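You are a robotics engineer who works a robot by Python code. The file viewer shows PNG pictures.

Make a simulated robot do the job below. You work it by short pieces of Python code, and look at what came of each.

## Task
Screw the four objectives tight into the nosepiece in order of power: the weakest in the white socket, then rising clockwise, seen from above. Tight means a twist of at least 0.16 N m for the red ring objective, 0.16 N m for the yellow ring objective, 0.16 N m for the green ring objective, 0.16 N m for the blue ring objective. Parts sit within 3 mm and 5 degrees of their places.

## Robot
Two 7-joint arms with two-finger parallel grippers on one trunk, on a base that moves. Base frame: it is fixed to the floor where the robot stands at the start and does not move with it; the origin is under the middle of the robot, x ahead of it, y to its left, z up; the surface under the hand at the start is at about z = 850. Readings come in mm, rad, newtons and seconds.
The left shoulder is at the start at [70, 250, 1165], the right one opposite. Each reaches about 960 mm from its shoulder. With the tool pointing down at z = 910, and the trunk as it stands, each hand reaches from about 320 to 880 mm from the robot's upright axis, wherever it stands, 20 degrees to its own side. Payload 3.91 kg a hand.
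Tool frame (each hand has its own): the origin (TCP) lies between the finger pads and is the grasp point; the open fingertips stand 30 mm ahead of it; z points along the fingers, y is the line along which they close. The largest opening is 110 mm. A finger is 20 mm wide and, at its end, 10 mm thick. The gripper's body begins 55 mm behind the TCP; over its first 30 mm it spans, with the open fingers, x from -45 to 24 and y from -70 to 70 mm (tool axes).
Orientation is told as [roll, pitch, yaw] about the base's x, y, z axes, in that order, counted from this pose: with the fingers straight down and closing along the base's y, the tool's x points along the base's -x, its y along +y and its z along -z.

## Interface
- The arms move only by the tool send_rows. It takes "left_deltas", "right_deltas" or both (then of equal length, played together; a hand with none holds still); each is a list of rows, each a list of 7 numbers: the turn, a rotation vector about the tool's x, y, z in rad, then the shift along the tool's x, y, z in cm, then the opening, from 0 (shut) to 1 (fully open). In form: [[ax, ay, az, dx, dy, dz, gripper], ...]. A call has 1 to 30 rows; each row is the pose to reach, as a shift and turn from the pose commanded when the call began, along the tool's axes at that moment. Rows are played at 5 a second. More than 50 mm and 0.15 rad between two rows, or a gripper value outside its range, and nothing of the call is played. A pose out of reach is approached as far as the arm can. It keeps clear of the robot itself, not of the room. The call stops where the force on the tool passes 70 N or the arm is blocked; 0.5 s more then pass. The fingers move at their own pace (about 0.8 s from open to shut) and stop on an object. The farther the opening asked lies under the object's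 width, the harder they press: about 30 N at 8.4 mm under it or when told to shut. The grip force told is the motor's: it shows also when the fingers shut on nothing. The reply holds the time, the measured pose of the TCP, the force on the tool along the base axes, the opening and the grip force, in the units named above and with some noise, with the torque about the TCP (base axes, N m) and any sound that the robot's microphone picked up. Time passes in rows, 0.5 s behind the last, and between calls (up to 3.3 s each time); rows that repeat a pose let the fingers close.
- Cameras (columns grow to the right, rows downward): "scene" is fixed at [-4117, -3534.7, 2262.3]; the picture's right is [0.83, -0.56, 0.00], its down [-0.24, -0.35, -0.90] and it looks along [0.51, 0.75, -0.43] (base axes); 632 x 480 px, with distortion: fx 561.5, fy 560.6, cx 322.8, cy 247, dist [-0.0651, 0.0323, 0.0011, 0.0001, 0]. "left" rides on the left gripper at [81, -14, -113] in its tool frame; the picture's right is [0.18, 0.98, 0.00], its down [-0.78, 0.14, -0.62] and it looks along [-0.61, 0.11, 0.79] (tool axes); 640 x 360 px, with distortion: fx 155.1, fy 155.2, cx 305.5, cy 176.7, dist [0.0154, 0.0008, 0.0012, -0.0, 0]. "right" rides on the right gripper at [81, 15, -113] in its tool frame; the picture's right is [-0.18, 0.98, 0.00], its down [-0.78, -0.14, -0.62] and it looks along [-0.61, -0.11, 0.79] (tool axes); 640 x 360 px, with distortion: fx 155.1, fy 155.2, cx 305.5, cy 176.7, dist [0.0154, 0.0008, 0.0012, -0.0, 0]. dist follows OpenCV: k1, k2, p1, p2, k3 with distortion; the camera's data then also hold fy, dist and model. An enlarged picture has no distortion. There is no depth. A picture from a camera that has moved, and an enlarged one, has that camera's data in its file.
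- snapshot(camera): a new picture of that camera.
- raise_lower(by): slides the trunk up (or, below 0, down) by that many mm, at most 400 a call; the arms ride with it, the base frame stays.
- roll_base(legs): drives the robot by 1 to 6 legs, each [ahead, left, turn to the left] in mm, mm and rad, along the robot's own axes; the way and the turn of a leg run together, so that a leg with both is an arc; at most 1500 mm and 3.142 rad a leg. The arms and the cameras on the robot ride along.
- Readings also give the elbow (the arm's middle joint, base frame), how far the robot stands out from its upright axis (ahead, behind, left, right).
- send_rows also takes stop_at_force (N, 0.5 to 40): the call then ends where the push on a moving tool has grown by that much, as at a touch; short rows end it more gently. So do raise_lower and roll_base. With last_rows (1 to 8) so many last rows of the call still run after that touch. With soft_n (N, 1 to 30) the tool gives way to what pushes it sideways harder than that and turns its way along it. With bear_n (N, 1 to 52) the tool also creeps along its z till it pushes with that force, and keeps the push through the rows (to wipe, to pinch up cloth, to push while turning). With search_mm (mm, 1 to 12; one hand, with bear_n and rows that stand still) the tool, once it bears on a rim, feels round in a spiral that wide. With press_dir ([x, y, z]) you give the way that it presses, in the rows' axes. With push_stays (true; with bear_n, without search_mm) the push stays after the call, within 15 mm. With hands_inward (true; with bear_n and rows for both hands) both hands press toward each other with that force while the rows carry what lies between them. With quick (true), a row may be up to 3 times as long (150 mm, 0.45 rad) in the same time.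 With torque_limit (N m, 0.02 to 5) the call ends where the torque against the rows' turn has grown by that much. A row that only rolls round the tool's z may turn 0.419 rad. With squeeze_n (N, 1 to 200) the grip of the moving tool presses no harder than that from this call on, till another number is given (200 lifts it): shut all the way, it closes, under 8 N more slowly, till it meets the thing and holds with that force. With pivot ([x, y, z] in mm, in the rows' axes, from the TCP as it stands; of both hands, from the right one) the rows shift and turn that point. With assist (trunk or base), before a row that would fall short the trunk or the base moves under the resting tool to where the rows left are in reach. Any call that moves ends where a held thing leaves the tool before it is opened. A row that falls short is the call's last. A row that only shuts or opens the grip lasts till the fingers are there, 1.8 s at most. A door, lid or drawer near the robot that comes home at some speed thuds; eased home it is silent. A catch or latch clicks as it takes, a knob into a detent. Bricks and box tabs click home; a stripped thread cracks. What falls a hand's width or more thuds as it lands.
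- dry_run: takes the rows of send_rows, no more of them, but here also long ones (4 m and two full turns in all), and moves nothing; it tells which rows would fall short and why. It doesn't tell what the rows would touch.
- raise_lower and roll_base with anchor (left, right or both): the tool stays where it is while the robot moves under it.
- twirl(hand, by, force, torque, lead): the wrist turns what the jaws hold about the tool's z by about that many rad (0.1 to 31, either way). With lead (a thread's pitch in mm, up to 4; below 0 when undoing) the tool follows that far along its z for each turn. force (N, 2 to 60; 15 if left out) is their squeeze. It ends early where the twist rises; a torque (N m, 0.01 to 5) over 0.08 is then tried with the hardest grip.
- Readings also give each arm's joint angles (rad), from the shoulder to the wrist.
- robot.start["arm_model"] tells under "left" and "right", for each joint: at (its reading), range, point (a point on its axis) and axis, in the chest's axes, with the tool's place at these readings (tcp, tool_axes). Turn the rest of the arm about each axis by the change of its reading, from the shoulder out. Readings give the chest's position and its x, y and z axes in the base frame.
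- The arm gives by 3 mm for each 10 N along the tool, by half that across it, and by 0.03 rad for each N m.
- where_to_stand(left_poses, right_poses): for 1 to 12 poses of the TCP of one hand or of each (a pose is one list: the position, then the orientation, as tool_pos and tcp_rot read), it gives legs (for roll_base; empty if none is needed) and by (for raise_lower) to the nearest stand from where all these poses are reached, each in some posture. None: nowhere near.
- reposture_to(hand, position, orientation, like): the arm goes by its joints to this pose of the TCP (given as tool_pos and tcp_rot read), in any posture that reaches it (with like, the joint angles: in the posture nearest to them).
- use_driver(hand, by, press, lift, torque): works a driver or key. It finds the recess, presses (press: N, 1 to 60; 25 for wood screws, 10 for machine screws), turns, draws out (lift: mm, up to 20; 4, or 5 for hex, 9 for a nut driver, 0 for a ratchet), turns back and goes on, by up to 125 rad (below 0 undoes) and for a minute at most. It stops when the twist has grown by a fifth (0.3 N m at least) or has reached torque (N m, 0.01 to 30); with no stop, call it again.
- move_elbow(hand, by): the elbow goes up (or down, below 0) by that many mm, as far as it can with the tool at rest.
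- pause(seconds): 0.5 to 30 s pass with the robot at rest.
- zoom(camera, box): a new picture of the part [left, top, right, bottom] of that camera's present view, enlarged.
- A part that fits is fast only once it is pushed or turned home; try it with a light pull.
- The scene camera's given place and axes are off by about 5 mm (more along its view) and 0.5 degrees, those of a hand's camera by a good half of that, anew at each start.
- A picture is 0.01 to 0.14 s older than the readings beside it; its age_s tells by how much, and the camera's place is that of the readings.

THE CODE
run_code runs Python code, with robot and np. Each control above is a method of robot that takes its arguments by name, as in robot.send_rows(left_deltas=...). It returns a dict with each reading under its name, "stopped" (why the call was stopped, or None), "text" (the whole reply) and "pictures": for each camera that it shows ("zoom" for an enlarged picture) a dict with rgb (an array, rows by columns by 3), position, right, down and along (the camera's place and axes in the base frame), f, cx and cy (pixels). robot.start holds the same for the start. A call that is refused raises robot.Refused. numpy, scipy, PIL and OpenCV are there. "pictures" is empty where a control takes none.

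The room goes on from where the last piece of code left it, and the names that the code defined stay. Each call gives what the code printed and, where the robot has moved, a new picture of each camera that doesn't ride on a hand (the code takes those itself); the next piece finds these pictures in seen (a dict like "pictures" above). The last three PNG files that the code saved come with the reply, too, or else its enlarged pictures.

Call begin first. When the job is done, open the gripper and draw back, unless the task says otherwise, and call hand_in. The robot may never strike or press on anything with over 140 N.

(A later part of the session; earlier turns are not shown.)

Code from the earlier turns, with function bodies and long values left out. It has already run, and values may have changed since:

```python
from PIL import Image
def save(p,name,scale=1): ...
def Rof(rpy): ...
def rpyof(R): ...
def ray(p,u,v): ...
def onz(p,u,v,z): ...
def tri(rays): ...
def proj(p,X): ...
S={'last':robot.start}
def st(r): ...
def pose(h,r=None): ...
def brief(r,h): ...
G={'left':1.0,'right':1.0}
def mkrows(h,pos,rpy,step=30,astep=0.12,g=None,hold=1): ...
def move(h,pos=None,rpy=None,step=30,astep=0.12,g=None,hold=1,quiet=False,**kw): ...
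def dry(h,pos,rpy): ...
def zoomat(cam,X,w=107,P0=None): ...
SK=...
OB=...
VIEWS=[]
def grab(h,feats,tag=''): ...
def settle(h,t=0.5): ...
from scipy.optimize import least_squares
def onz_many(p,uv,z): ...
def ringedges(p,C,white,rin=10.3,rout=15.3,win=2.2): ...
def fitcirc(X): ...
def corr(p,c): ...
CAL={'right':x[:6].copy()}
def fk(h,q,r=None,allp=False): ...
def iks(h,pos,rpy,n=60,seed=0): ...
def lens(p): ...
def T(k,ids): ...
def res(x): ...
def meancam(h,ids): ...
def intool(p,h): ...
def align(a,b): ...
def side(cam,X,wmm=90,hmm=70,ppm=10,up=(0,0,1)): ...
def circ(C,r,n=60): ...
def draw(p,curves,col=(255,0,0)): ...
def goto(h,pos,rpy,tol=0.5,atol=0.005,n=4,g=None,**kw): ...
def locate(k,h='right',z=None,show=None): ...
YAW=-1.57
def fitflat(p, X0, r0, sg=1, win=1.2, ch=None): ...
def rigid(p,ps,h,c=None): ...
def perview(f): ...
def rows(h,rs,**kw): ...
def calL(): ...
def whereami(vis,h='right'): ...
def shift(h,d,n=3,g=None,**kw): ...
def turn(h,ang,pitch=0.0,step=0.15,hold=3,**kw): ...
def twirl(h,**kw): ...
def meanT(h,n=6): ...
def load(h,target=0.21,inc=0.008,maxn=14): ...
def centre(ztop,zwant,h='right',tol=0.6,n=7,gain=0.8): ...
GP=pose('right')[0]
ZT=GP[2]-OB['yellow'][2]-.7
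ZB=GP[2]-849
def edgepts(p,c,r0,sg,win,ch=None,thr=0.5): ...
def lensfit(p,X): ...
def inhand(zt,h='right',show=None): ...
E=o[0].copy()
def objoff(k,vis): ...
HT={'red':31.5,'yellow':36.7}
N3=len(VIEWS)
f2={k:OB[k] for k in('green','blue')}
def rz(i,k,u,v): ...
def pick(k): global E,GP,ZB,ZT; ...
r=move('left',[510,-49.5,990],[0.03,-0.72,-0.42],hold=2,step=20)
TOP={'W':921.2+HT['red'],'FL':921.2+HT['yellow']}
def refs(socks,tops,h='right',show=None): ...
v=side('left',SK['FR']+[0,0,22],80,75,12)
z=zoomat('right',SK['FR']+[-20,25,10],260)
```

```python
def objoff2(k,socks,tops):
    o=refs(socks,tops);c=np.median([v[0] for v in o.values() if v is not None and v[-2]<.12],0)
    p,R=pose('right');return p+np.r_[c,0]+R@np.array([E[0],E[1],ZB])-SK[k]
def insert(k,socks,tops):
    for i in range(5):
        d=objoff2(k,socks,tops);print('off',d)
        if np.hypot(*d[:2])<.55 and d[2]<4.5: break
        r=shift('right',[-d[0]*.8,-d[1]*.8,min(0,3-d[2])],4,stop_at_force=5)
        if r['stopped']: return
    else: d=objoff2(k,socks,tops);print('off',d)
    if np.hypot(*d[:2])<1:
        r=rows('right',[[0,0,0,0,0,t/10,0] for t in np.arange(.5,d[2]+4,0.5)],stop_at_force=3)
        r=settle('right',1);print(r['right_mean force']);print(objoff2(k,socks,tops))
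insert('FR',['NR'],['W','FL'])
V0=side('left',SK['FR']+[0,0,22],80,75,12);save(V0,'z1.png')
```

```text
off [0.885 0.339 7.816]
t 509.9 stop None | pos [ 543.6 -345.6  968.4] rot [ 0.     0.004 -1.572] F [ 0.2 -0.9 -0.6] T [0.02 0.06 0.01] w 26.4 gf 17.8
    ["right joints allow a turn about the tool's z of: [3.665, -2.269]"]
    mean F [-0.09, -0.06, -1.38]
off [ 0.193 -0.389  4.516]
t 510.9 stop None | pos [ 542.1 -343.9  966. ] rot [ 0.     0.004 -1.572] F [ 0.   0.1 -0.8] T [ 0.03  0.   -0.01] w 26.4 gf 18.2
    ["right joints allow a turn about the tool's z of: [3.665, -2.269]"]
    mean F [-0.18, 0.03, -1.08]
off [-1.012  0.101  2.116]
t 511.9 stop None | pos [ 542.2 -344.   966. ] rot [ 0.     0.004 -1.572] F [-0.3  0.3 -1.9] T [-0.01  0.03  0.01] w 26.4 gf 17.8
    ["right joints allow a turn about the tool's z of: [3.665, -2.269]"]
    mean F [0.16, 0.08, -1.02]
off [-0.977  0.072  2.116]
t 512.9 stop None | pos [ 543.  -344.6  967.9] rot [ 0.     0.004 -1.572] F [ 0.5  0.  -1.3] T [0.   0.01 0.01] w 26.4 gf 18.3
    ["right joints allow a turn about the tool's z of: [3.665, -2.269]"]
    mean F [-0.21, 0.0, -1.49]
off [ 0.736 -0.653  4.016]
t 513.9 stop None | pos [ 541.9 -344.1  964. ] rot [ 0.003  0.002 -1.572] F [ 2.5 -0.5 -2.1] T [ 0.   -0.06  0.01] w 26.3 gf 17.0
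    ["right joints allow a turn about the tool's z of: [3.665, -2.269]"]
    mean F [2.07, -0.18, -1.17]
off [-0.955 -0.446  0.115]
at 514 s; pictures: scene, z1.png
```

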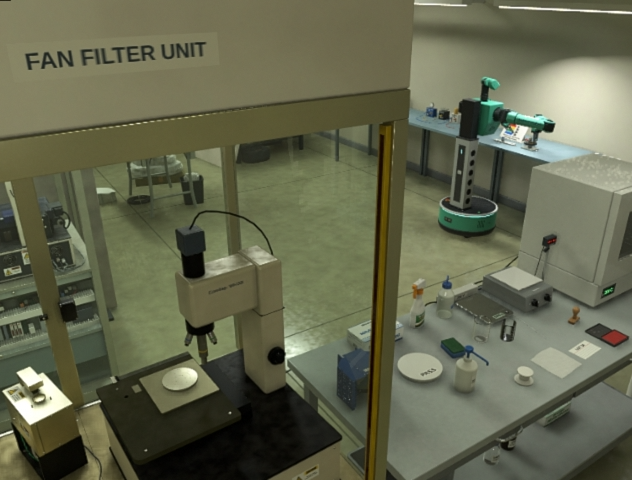

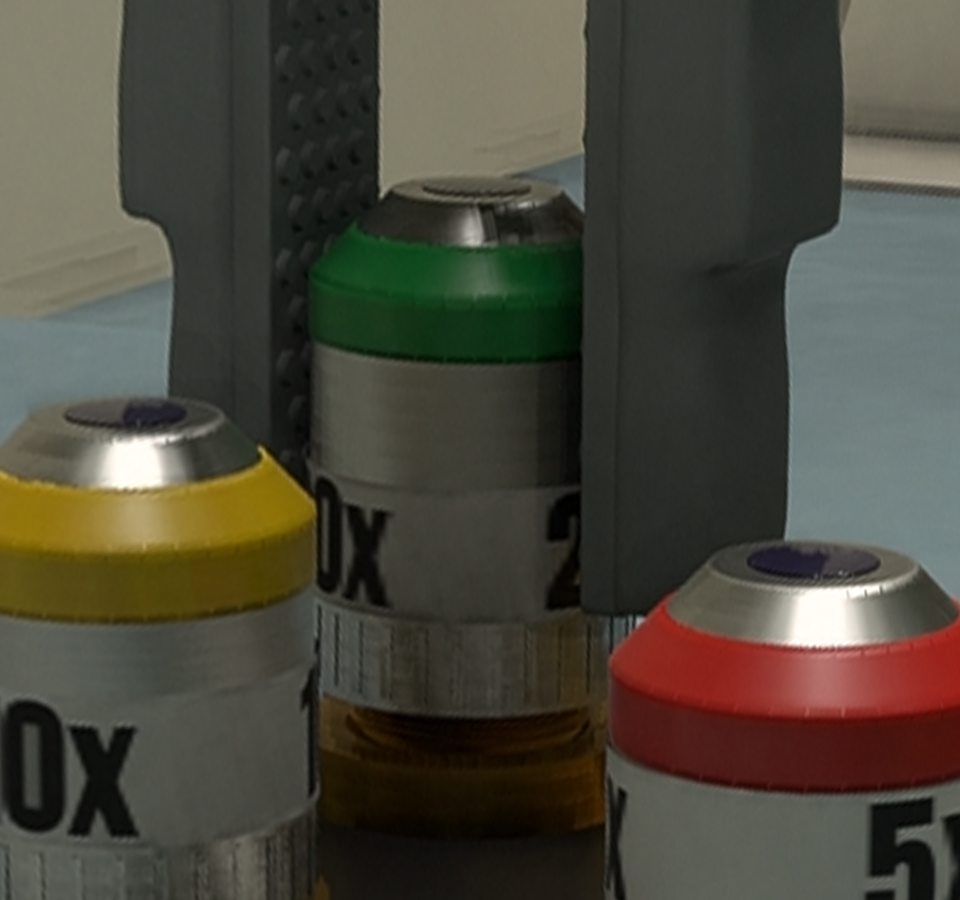

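```python
o=inhand(ZT,show='z1.png')[0];print(o,E)
r=settle('right',1);brief(r,'right');print(r['right_mean force'])
```

```text
(array([1.222, 0.336, 4.33 ]), 0.02148765802821151, 90) [0.424 0.231 4.408]
t 514.9 stop None | pos [ 541.9 -344.1  964.2] rot [ 0.003  0.002 -1.572] F [ 2.6 -0.8 -1.4] T [-0.03 -0.07 -0.02] w 26.3 gf 17.1
[2.63, -0.12, -1.35]
at 515 s; pictures: scene, z1.png
```

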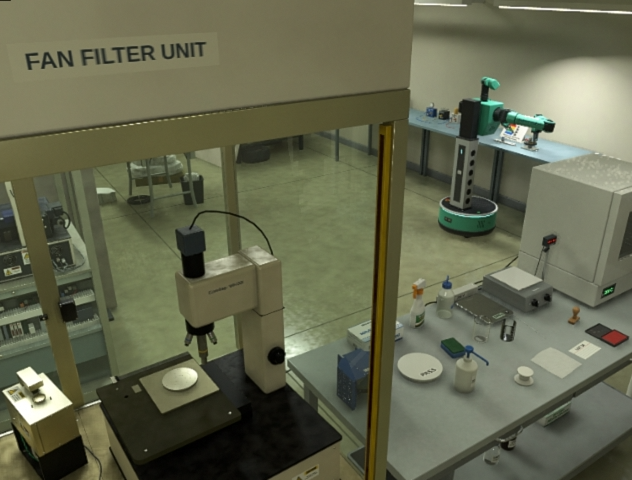

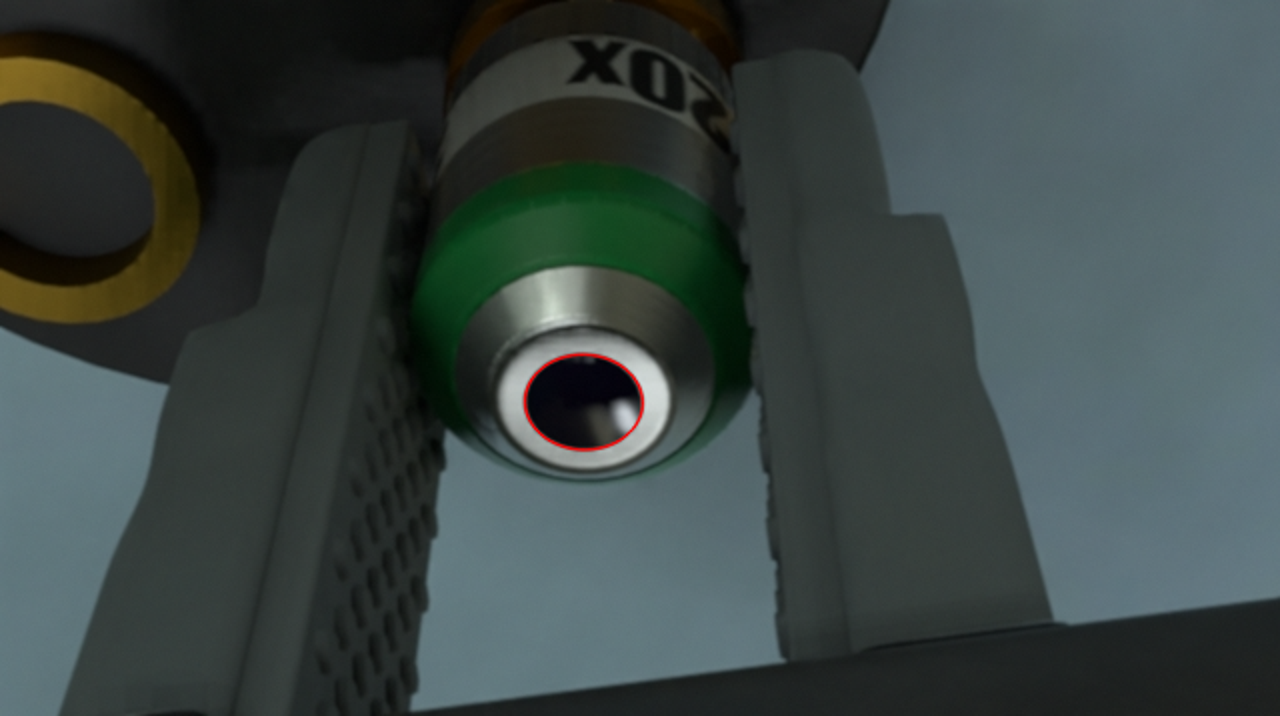

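```python
ZT+=0.8;ZB+=0.8;o=inhand(ZT)[0];E=o[0].copy();print(o)
r=rows('right',[[0,0,0,0,0.04,0,0]]+[[0,0,0,0,0.07,t/10,0] for t in np.arange(.3,3.1,0.3)],stop_at_force=3)
r=settle('right',1);print(r['right_mean force']);print(objoff2('FR',['NR'],['W','FL']),inhand(ZT)[0])
V1=side('left',SK['FR']+[0,0,22],80,75,12)
Image.fromarray(np.hstack([V0['rgb'][:,150:800],V1['rgb'][:,150:800]])).save('m.png')
```

```text
(array([0.67 , 0.22 , 4.358]), 0.02185704481070294, 90)
t 516.9 stop stopped in row 8 (right hand): the force on the tool changed by as much as was asked; the commanded pose now lies on the row's line, as far along as the tool got | pos [ 543.2 -343.1  963.5] rot [ 0.     0.003 -1.573] F [ 3.2  0.5 -1.9] T [-0.04 -0.06  0.  ] w 26.2 gf 17.4
    ["right joints allow a turn about the tool's z of: [3.665, -2.269]", "stopped in row 8 (right hand): the force on the tool changed by as much as was asked; the commanded pose now lies on the row's line, as far along as the tool got"]
[5.34, 0.2, -2.36]
[-0.267 -0.014 -1.184] (array([1.119, 0.331, 4.36 ]), 0.01992045554976718, 90)
at 518 s; pictures: scene, m.png
```

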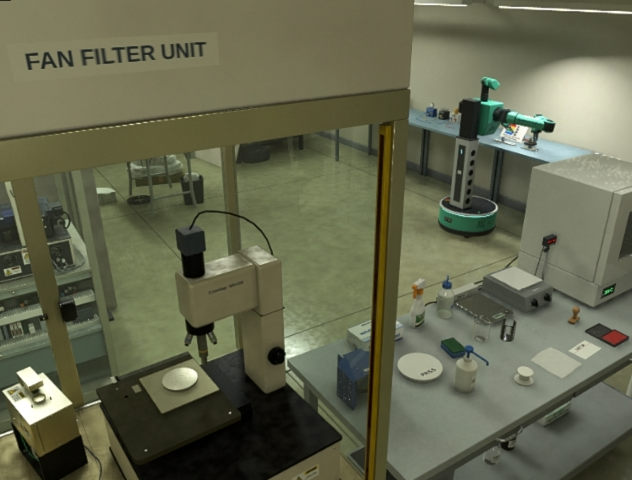

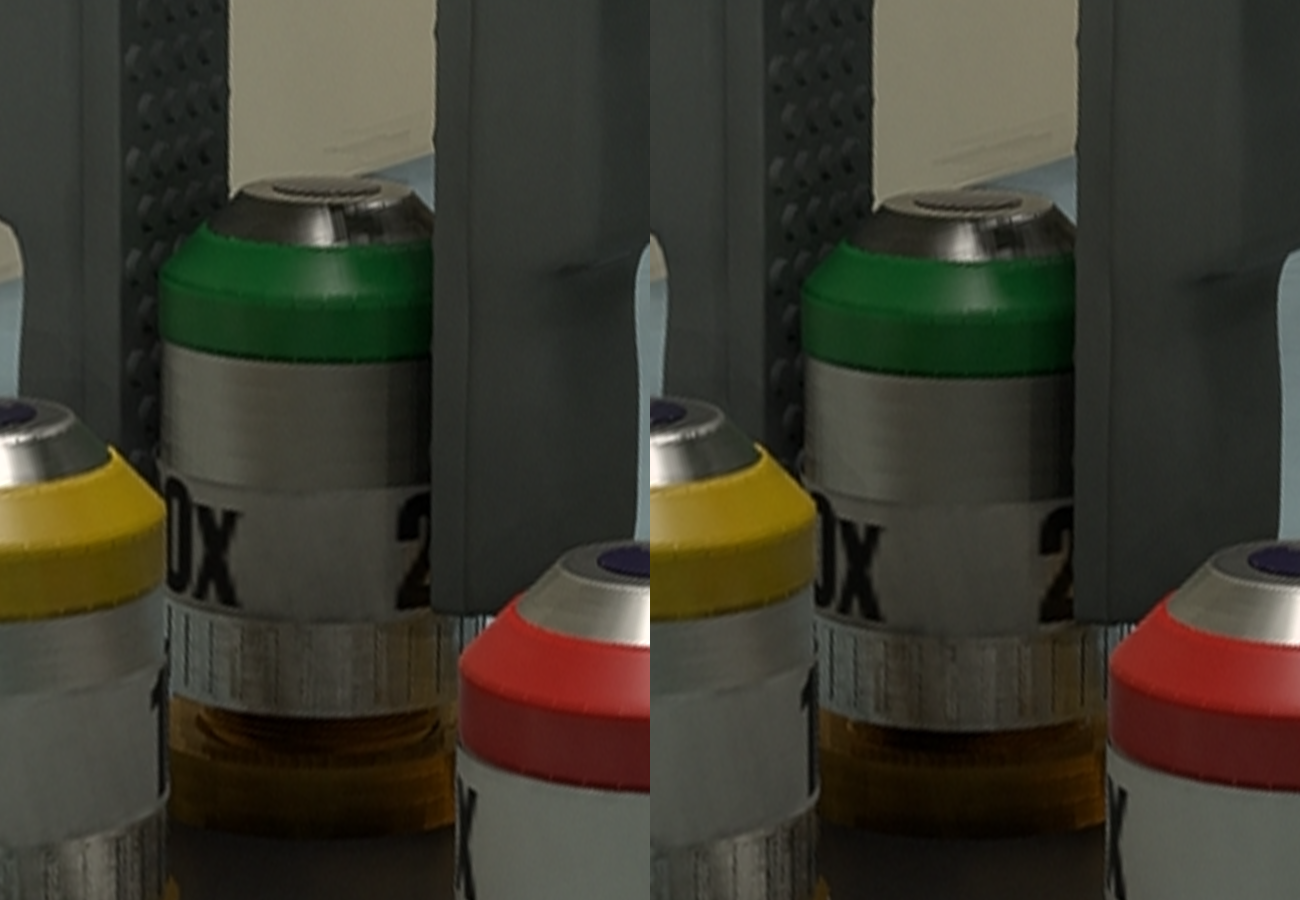

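```python
r=shift('right',[0.8,0,0],3)
def startthread(k):
    r=turn('right',1.5,0.7,torque_limit=0.1,pivot=[float(E[0]),0.,0.])
    if r['stopped']: return False
    r=rows('right',[[0,0,0,0,0,0,0.35]]*4)
    r=turn('right',-1.5)
    centre(921.2+2.6+HT[k],963,tol=.65,n=6)
    return True
print(startthread('green'))
V2=side('left',SK['FR']+[0,0,22],80,75,12)
Image.fromarray(np.hstack([V1['rgb'][:,150:800],V2['rgb'][:,150:800]])).save('m.png')
```

```text
t 518.6 stop None | pos [ 543.2 -343.1  963.5] rot [ 0.     0.003 -1.573] F [ 3.8 -0.2 -2.2] T [-0.03 -0.06  0.01] w 26.2 gf 17.2
    ["right joints allow a turn about the tool's z of: [3.665, -2.269]"]
    mean F [3.67, 0.16, -2.34]
t 521.3 stop None | pos [ 542.8 -342.7  963.3] rot [ 0.     0.004 -3.072] F [ 2.8 -0.7 -2.9] T [-0.06 -0.06  0.04] w 26.2 gf 17.3
    ["right joints allow a turn about the tool's z of: [2.094, -3.84]"]
    mean F [2.95, -0.4, -2.77]
t 522.5 stop None | pos [ 542.9 -343.5  964.7] rot [-0.001  0.002 -3.07 ] F [-0.2  0.2 -0.6] T [0.   0.02 0.02] w 38.1 gf 0.0
    ["right joints allow a turn about the tool's z of: [2.094, -3.84]"]
    mean F [0.7, 0.12, -0.52]
t 525.2 stop None | pos [ 542.7 -343.5  963.6] rot [-0.002  0.005 -1.568] F [ 0.2 -0.6  0.5] T [-0.01 -0.02  0.04] w 38.1 gf 0.1
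    ["right joints allow a turn about the tool's z of: [3.665, -2.269]"]
    mean F [-0.01, -0.15, 0.01]
0 [ 542.7 -343.5  963.6] [-0.002  0.005 -1.568] off [0.186 0.505 4.361]
True
at 525 s; pictures: scene, m.png
```

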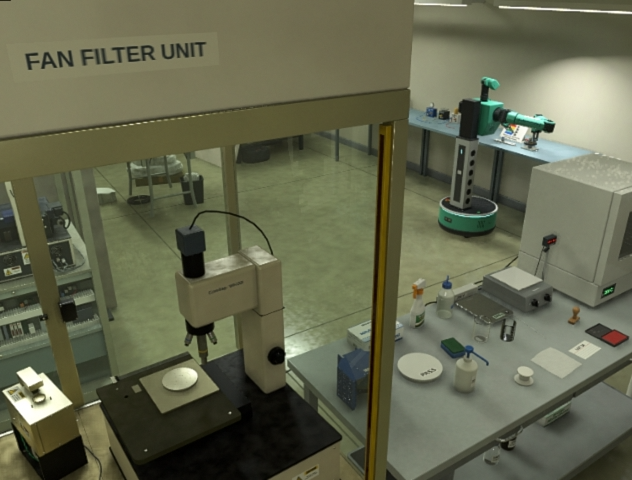

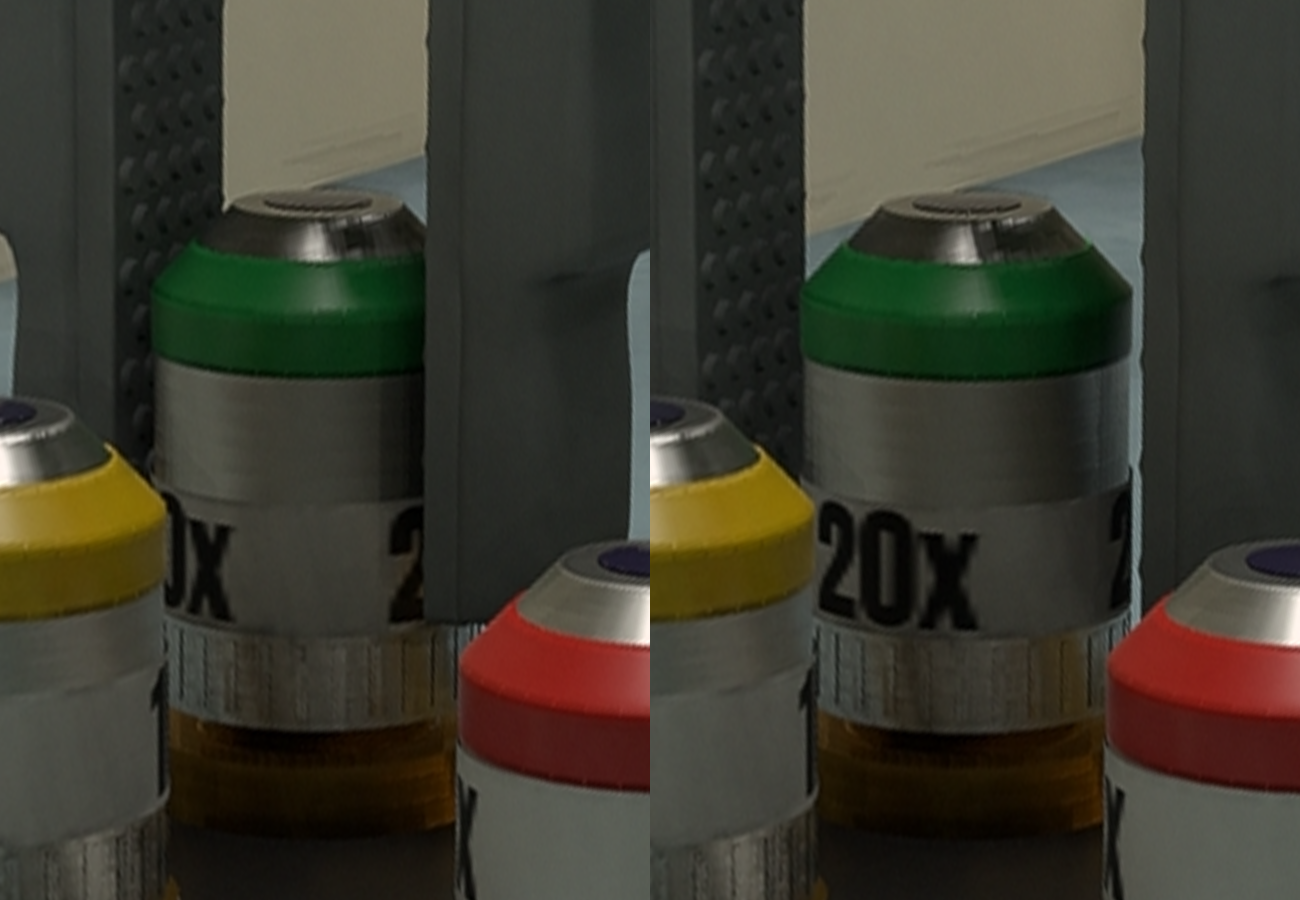

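```python
print(S['last']['right_elbow'])
r=twirl('right',by=20,force=12,lead=0.706)
print(r['right_elbow'])
V3=side('left',SK['FR']+[0,0,22],80,75,12)
Image.fromarray(np.hstack([V2['rgb'][:,150:800],V3['rgb'][:,150:800]])).save('m.png')
```

```text
[300.5, -622.7, 1158.5]
t 593.3 stop None | pos [ 543.7 -343.7  961.6] rot [-0.004  0.003 -2.737] F [0.  0.2 0.1] T [0.02 0.03 0.01] w 41.7 gf 0.1
    ['fingers rolled: 20.001', 'strokes: 8']
[294.8, -611.4, 1086.0]
at 593 s; pictures: scene, m.png
```

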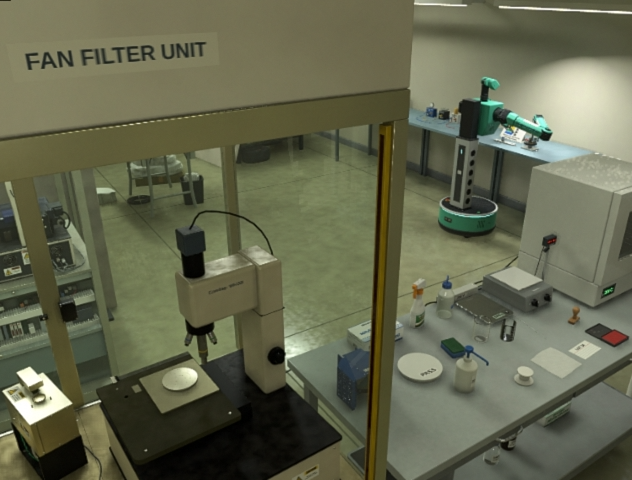

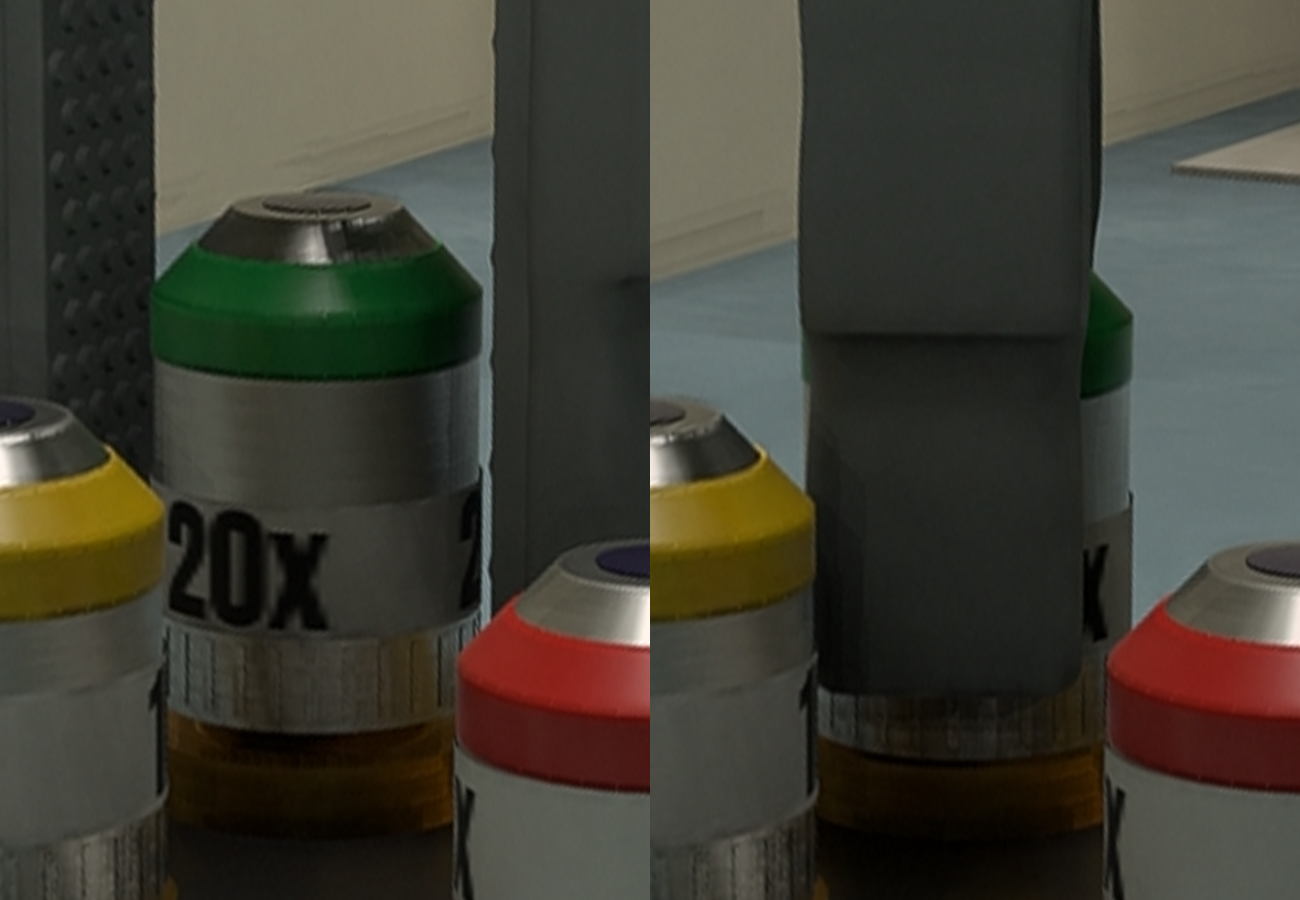

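```python
def seat(k,back,fast):
    G['right']=0.35
    r=turn('right',-back)
    centre(921.2+0.4+HT[k],961,tol=.7,n=4)
    r=rows('right',[[0,0,0,0,0,0,0]]*6,squeeze_n=45)
    y0=r['right_tcp_rot'][2]
    r=turn('right',fast,0.7,step=0.1,torque_limit=0.12)
    for i in range(3):
        if r['stopped']: break
        r=turn('right',0.54,0.7,step=0.02,hold=2,torque_limit=0.12)
    print('turned',(y0-r['right_tcp_rot'][2])%(2*np.pi),r['stopped'])
seat('green',1.94,2.5)
V4=side('left',SK['FR']+[0,0,22],80,75,12)
Image.fromarray(np.hstack([V2['rgb'][:,150:800],V4['rgb'][:,150:800]])).save('m.png')
```

```text
t 596.6 stop None | pos [ 543.9 -344.2  961.3] rot [ 0.003  0.001 -0.793] F [-0.1 -1.  -0.6] T [0.02 0.   0.01] w 38.3 gf 0.0
    ["right joints allow a turn about the tool's z of: [4.538, -1.571]"]
    mean F [0.12, -0.15, -0.04]
0 [ 543.9 -344.2  961.3] [ 0.003  0.001 -0.793] off [ 0.915 -0.302  4.392]
1 [ 542.5 -342.5  961.5] [ 0.006 -0.001 -0.793] off [-1.246 -0.511  4.408]
2 [ 544.9 -342.   960.5] [-0.003  0.    -0.794] off [ 0.042 -0.871  4.408]
3 [ 544.  -343.1  961.3] [-0.003  0.    -0.794] off [-0.45  -0.538  4.41 ]
t 601.8 stop None | pos [ 543.9 -344.4  960.7] rot [-0.003  0.    -0.794] F [-1.8 -0.3 -0.2] T [ 0.    0.   -0.01] w 26.3 gf 30.4
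    ["right joints allow a turn about the tool's z of: [4.538, -1.571]"]
    mean F [-0.8, -0.68, 0.01]
t 607.5 stop None | pos [ 543.4 -344.2  960.5] rot [-0.002 -0.001  2.988] F [0.5 5.5 0.2] T [ 0.01 -0.06 -0.03] w 26.3 gf 30.1
    ["right joints allow a turn about the tool's z of: [1.92, -4.014]"]
    mean F [-0.11, 7.36, 0.14]
t 613.4 stop None | pos [ 543.5 -344.1  960.4] rot [-0.002 -0.005  2.45 ] F [-0.5  5.4 -1. ] T [0.12 0.12 0.05] w 26.0 gf 30.3
    ["right joints allow a turn about the tool's z of: [1.396, -4.538]"]
    mean F [-0.11, 5.79, 0.17]
t 617.7 stop stopped in row 12 (right hand): the torque grew by the amount asked; the commanded pose is now the measured one | pos [ 543.6 -344.1  960.4] rot [-0.001 -0.005  2.224] F [-0.2  2.4  0. ] T [-0.02 -0.02  0.08] w 26.0 gf 30.1
    ["right joints allow a turn about the tool's z of: [1.222, -4.712]", 'stopped in row 12 (right hand): the torque grew by the amount asked; the commanded pose is now the measured one']
turned 3.265185307179586 stopped in row 12 (right hand): the torque grew by the amount asked; the commanded pose is now the measured one
at 618 s; pictures: scene, m.png
```

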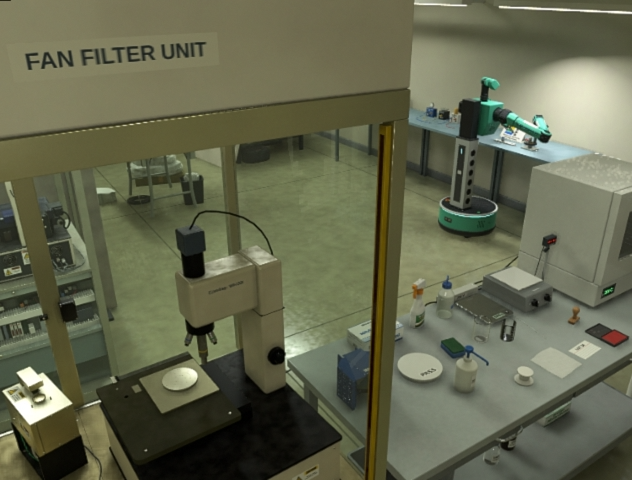

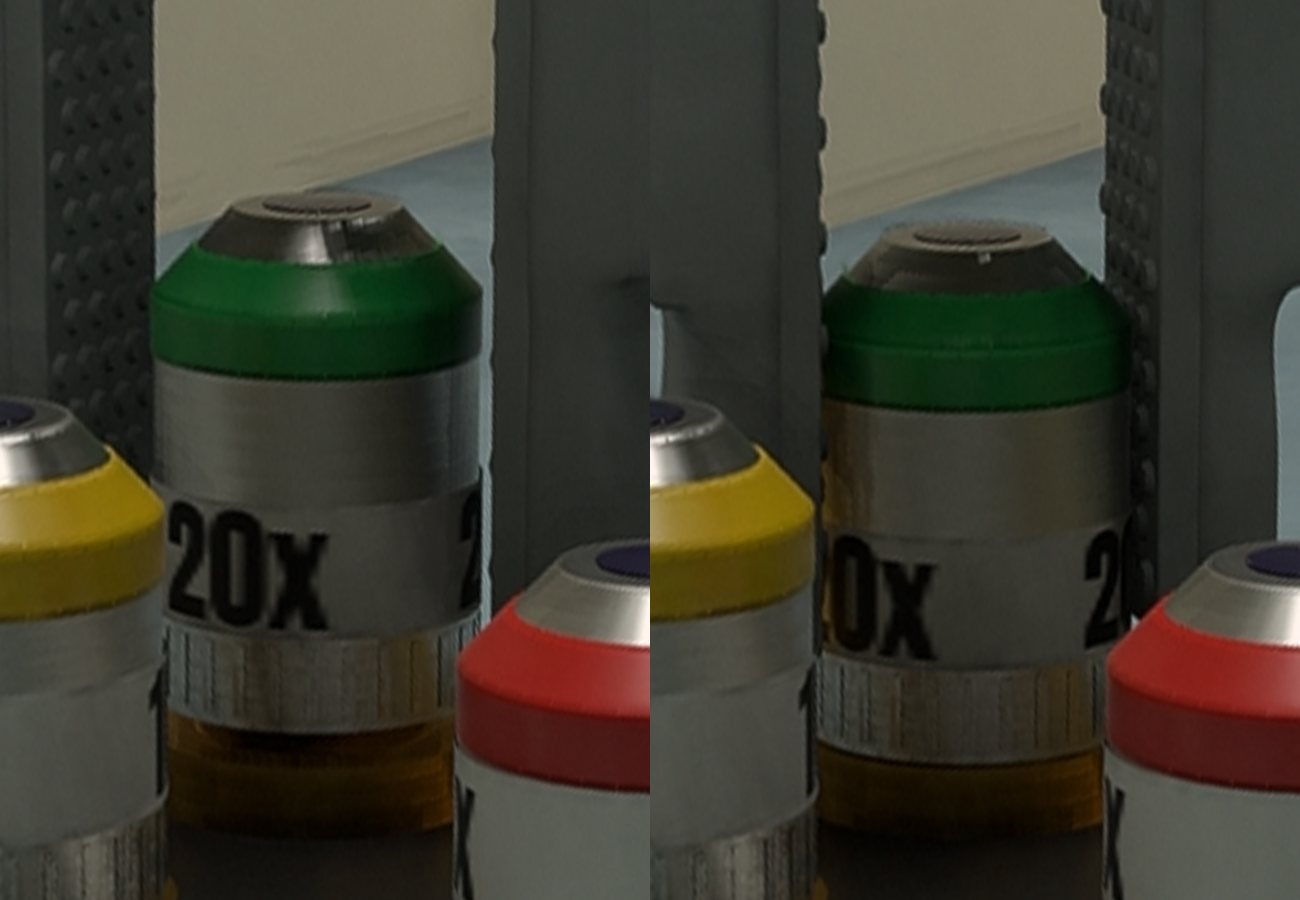

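```python
tot=load('right',0.26,0.025,14)
print(meanT('right',6))
V5=side('left',SK['FR']+[0,0,22],80,75,12)
Image.fromarray(np.hstack([V4['rgb'][:,150:800],V5['rgb'][:,150:800]])).save('m.png')
```

```text
0.025 yaw 2.205 Tz 0.147 F [-1.3   1.3   0.05] []
0.05 yaw 2.184 Tz 0.15 F [1.35 4.05 0.35] []
0.075 yaw 2.154 Tz 0.177 F [0.9  0.25 2.9 ] []
0.1 yaw 2.134 Tz 0.213 F [0.95 5.05 2.6 ] []
0.125 yaw 2.107 Tz 0.197 F [-1.35  2.1   0.45] []
0.15 yaw 2.085 Tz 0.263 F [-0.5   1.95  0.65] []
(array([-0.012, -0.033,  0.225]), array([-0.65 ,  1.8  ,  0.517]))
at 630 s; pictures: scene, m.png
```

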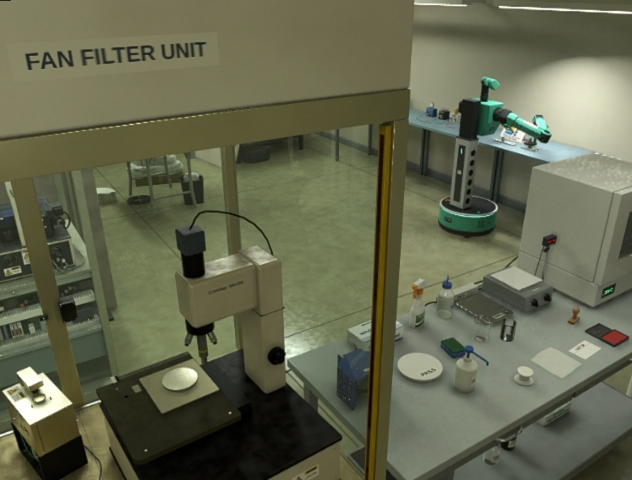

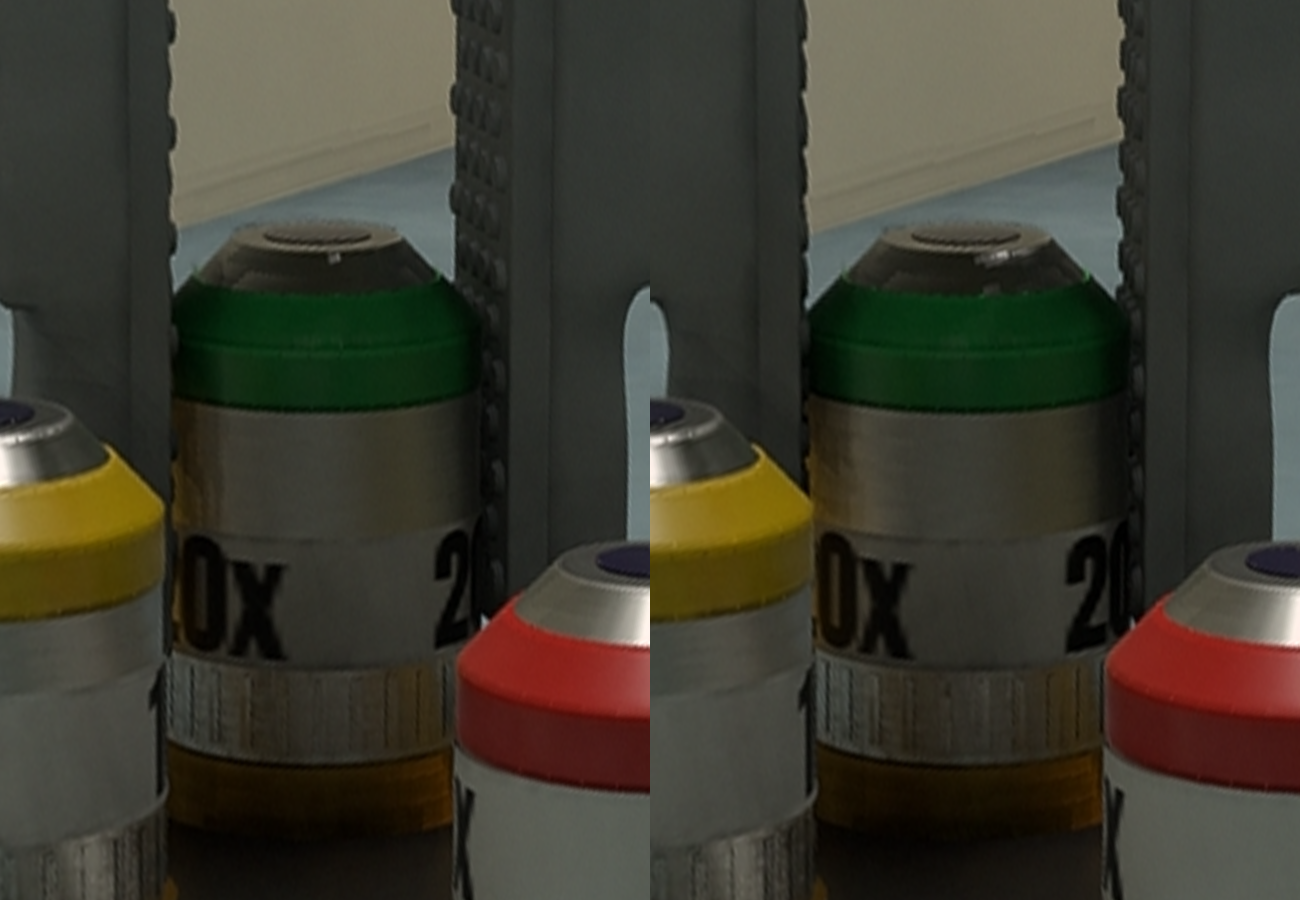

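```python
r=turn('right',0.06,step=0.02,hold=1)
print(meanT('right',5))
r=turn('right',-0.01,hold=1)
r=rows('right',[[0,0,0,0,0,0,0.36]]*4)
V6=side('left',SK['FR']+[0,0,22],80,75,12)
r=rows('right',[[0,0,0,0,0,-d,0.36] for d in (0.5,1.5,3,5,7,7)])
r=turn('right',-2.68,step=0.2)
r=st(robot.move_elbow(hand='right',by=120));brief(r,'right');print(r['right_elbow'],r['right_joint angles'])
Image.fromarray(np.hstack([V5['rgb'][:,150:800],V6['rgb'][:,150:800]])).save('m.png')
move('left',[520,-30,1100],[0.03,-0.6,-0.4],hold=0)
r=move('left',[580,360,1130],[0,-0.2,0],hold=1)
move('right',[504.7,3.4,1025],[0,0,YAW],hold=1,g=0.6)
move('right',[504.7,3.4,960],[0,0,YAW],hold=3)
print(locate('blue',show='z1.png'),S['last']['right_elbow'])
```

```text
t 630.9 stop None | pos [ 542.8 -342.7  960.2] rot [ 0.    -0.005  2.02 ] F [1.  3.6 0.9] T [-0.04 -0.04  0.31] w 26.0 gf 29.7
    ["right joints allow a turn about the tool's z of: [1.047, -4.887]"]
(array([-0.042,  0.032,  0.256]), array([ 0.88,  4.92, -0.02]))
t 633.9 stop None | pos [ 542.8 -342.7  960.2] rot [ 0.    -0.008  2.02 ] F [-0.7  3.9 -1. ] T [-0.01  0.01  0.05] w 26.0 gf 30.2
    ["right joints allow a turn about the tool's z of: [1.047, -4.887]"]
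t 635.1 stop None | pos [ 543.  -343.5  960.1] rot [ 0.002 -0.01   2.029] F [-0.3 -0.7  0.3] T [-0.01  0.01 -0.02] w 39.1 gf 0.1
    ["right joints allow a turn about the tool's z of: [1.047, -4.887]"]
    mean F [0.29, 1.05, -0.2]
t 636.5 stop None | pos [ 542.4 -340.9 1030.6] rot [ 0.002 -0.01   2.029] F [ 0.1 -0.3  0. ] T [0.   0.03 0.01] w 39.1 gf 0.0
    ["right joints allow a turn about the tool's z of: [0.873, -4.887]"]
t 640.0 stop None | pos [ 543.7 -344.7 1030.4] rot [-0.005  0.001 -1.576] F [ 0.3  0.2 -0.1] T [-0.01  0.   -0.01] w 39.1 gf 0.0
    ["right joints allow a turn about the tool's z of: [3.665, -2.269]"]
    mean F [0.01, 0.04, -0.08]
t 641.9 stop None | pos [ 543.7 -344.8 1030.4] rot [-0.005  0.001 -1.576] F [-0.3 -0.4 -0.1] T [ 0.04 -0.04  0.05] w 39.1 gf 0.0
[301.8, -625.2, 1177.3] [1.335, 1.25, -1.248, 2.18, -1.573, 1.695, -0.646]
t 643.2 stop None | pos [ 521.5  -30.1 1099.1] rot [ 0.033 -0.602 -0.398] F [ 0.4  0.7 -0.4] T [-0.04 -0.02 -0.02] w 109.8 gf 0.0
t 646.5 stop None | pos [ 579.   359.6 1130.9] rot [-0.005 -0.2    0.001] F [-0.3 -0.2 -0.6] T [0.01 0.   0.01] w 109.8 gf 0.0
t 650.2 stop None | pos [ 502.8    2.6 1025.3] rot [-0.001  0.005 -1.577] F [0.6 0.1 0.2] T [-0.02 -0.02  0.01] w 66.3 gf 0.1
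t 651.7 stop None | pos [505.4   4.  960.8] rot [ 0.002 -0.001 -1.568] F [-0.6 -0.4 -0.1] T [-0.02  0.02  0.  ] w 66.3 gf 0.1
(array([507.077,   5.077, 908.   ]), (array([ 522.93 ,   83.964, 1075.071]), array([-0.085, -0.425, -0.901])), np.float64(0.9178532311062432)) [532.6, -365.8, 1124.1]
at 652 s; pictures: scene, m.png, z1.png
```

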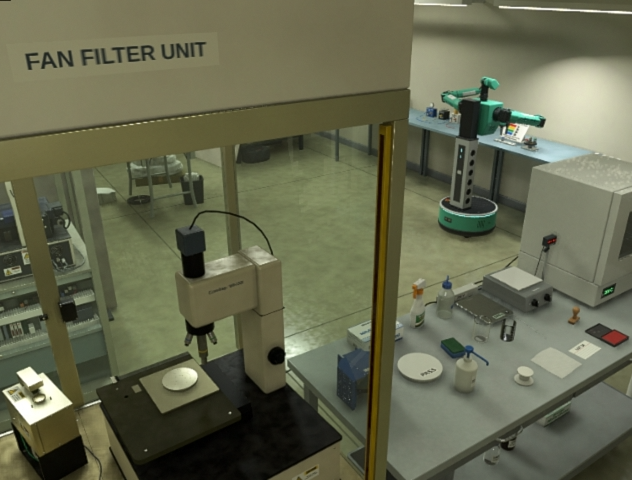

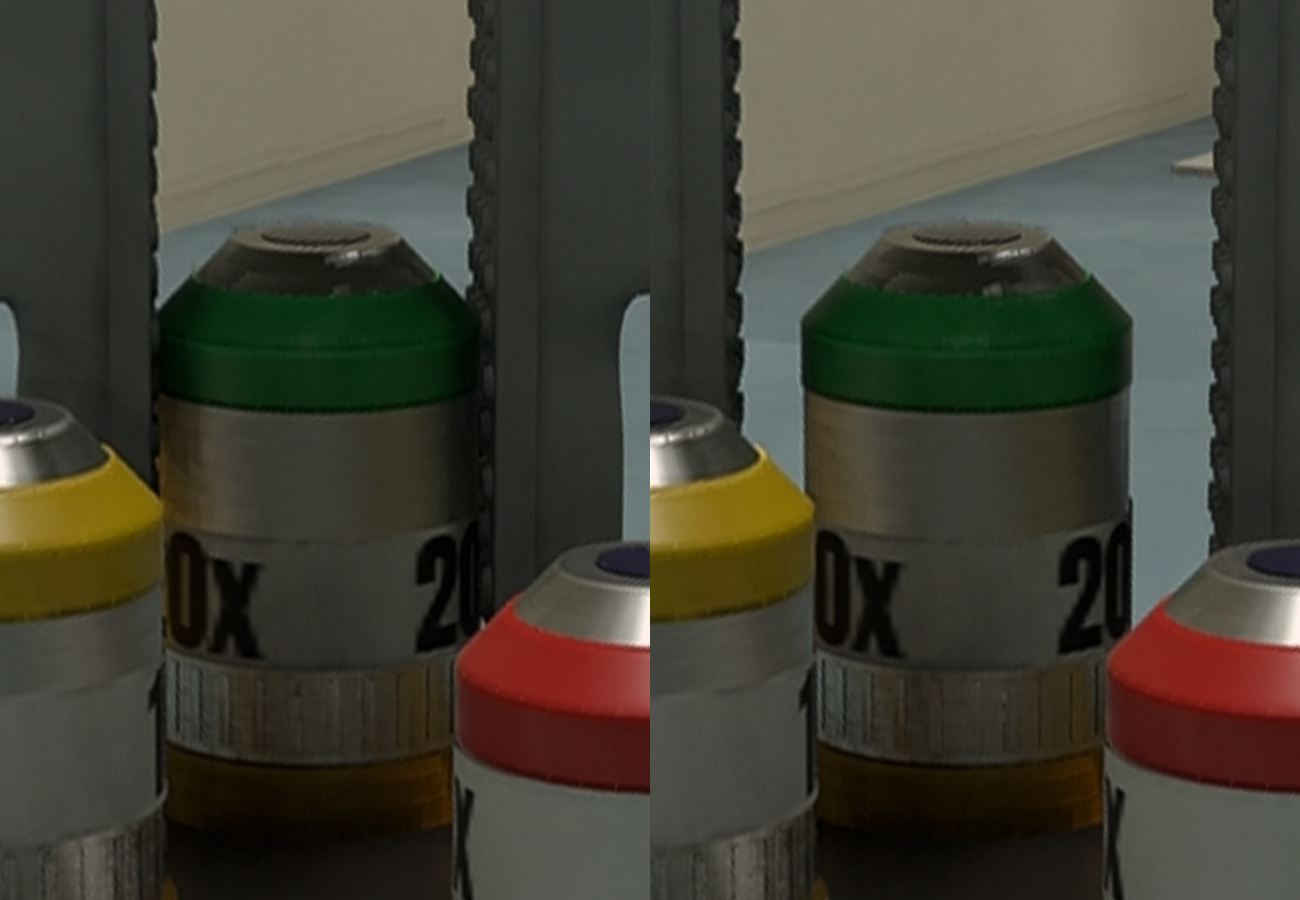

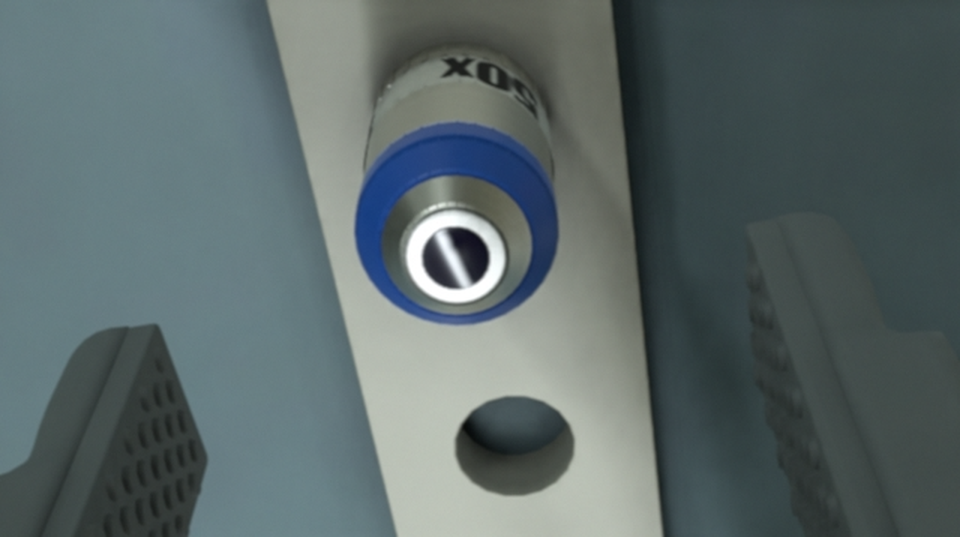

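```python
r=st(robot.move_elbow(hand='right',by=90));print(r['right_elbow'],r['right_joint angles'])
r=move('right',[505,3.8,922],[0,0,YAW],step=8,hold=3,stop_at_force=6);print(r['right_elbow'])
q=centre(OB['blue'][2],921,tol=1,n=3)
print(S['last']['right_elbow'])
assert S['last']['right_elbow'][2]>1100
pick('blue')
print(S['last']['right_elbow'])
```

```text
[542.4, -363.8, 1194.1] [1.573, 0.339, -1.702, 2.072, -1.639, 1.457, 0.166]
t 655.1 stop None | pos [503.9   3.6 922. ] rot [ 0.002 -0.001 -1.568] F [0.  0.4 0.2] T [-0.01  0.02 -0.03] w 66.3 gf 0.0
[543.4, -358.3, 1172.5]
0 [503.9   3.6 922. ] [ 0.002 -0.001 -1.568] off [0.92  0.473 4.404]
1 [506.5   3.4 920.6] [ 0.002 -0.001 -1.568] off [ 1.079 -0.322  4.415]
2 [505.    4.1 921.2] [ 0.002 -0.001 -1.568] off [-0.311  0.557  4.396]
[543.0, -359.5, 1171.9]
t 659.0 stop None | pos [504.8   4.8 901.1] rot [ 0.    -0.001 -1.568] F [ 0.   0.1 -0.4] T [0.01 0.01 0.05] w 66.3 gf 0.0
    ["right joints allow a turn about the tool's z of: [2.967, -3.142]"]
    mean F [-0.13, 0.04, -0.27]
0 [504.8   4.8 901.1] [ 0.    -0.001 -1.568] off [ 0.696 -0.569  4.403]
1 [504.5   5.1 904.8] [ 0.001  0.001 -1.568] off [-1.499  0.316  4.496]
2 [505.2   3.1 901.4] [ 0.001  0.001 -1.568] off [ 0.594 -0.189  4.463]
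3 [504.8   4.9 902.3] [ 0.001  0.001 -1.568] off [0.369 0.271 4.441]
t 662.5 stop None | pos [505.3   2.8 902.1] rot [ 0.001 -0.001 -1.568] F [-0.5  1.1 -0.5] T [-0.02  0.01  0.01] w 39.4 gf 0.1
    ["right joints allow a turn about the tool's z of: [2.967, -3.142]"]
    mean F [-0.19, 0.07, -0.05]
t 664.3 stop None | pos [505.1   4.8 901.9] rot [ 0.001  0.002 -1.568] F [ 0.7  0.8 -0.4] T [0.   0.02 0.  ] w 26.7 gf 17.5
    ["right joints allow a turn about the tool's z of: [2.967, -3.142]"]
    mean F [-0.02, -0.07, -0.15]
-6.800315826840529 42.89999999999998 (array([0.607, 0.135, 4.431]), 0.029655525348326606, 90)
t 666.2 stop None | pos [506.    4.  923.4] rot [ 0.001  0.002 -1.568] F [-0.3 -0.8 -1.2] T [ 0.   -0.02 -0.01] w 26.7 gf 16.9
    ["right joints allow a turn about the tool's z of: [2.793, -3.142]"]
t 667.7 stop None | pos [ 504.5    3.7 1023.7] rot [-0.001  0.003 -1.567] F [ 0.5  0.4 -1. ] T [-0.01  0.01  0.03] w 26.7 gf 17.5
    ["right joints allow a turn about the tool's z of: [2.793, -3.142]"]
(array([0.595, 0.125, 4.431]), 0.022623127100375395, 90)
[541.0, -365.5, 1248.9]
at 668 s; pictures: scene, z1.png
```

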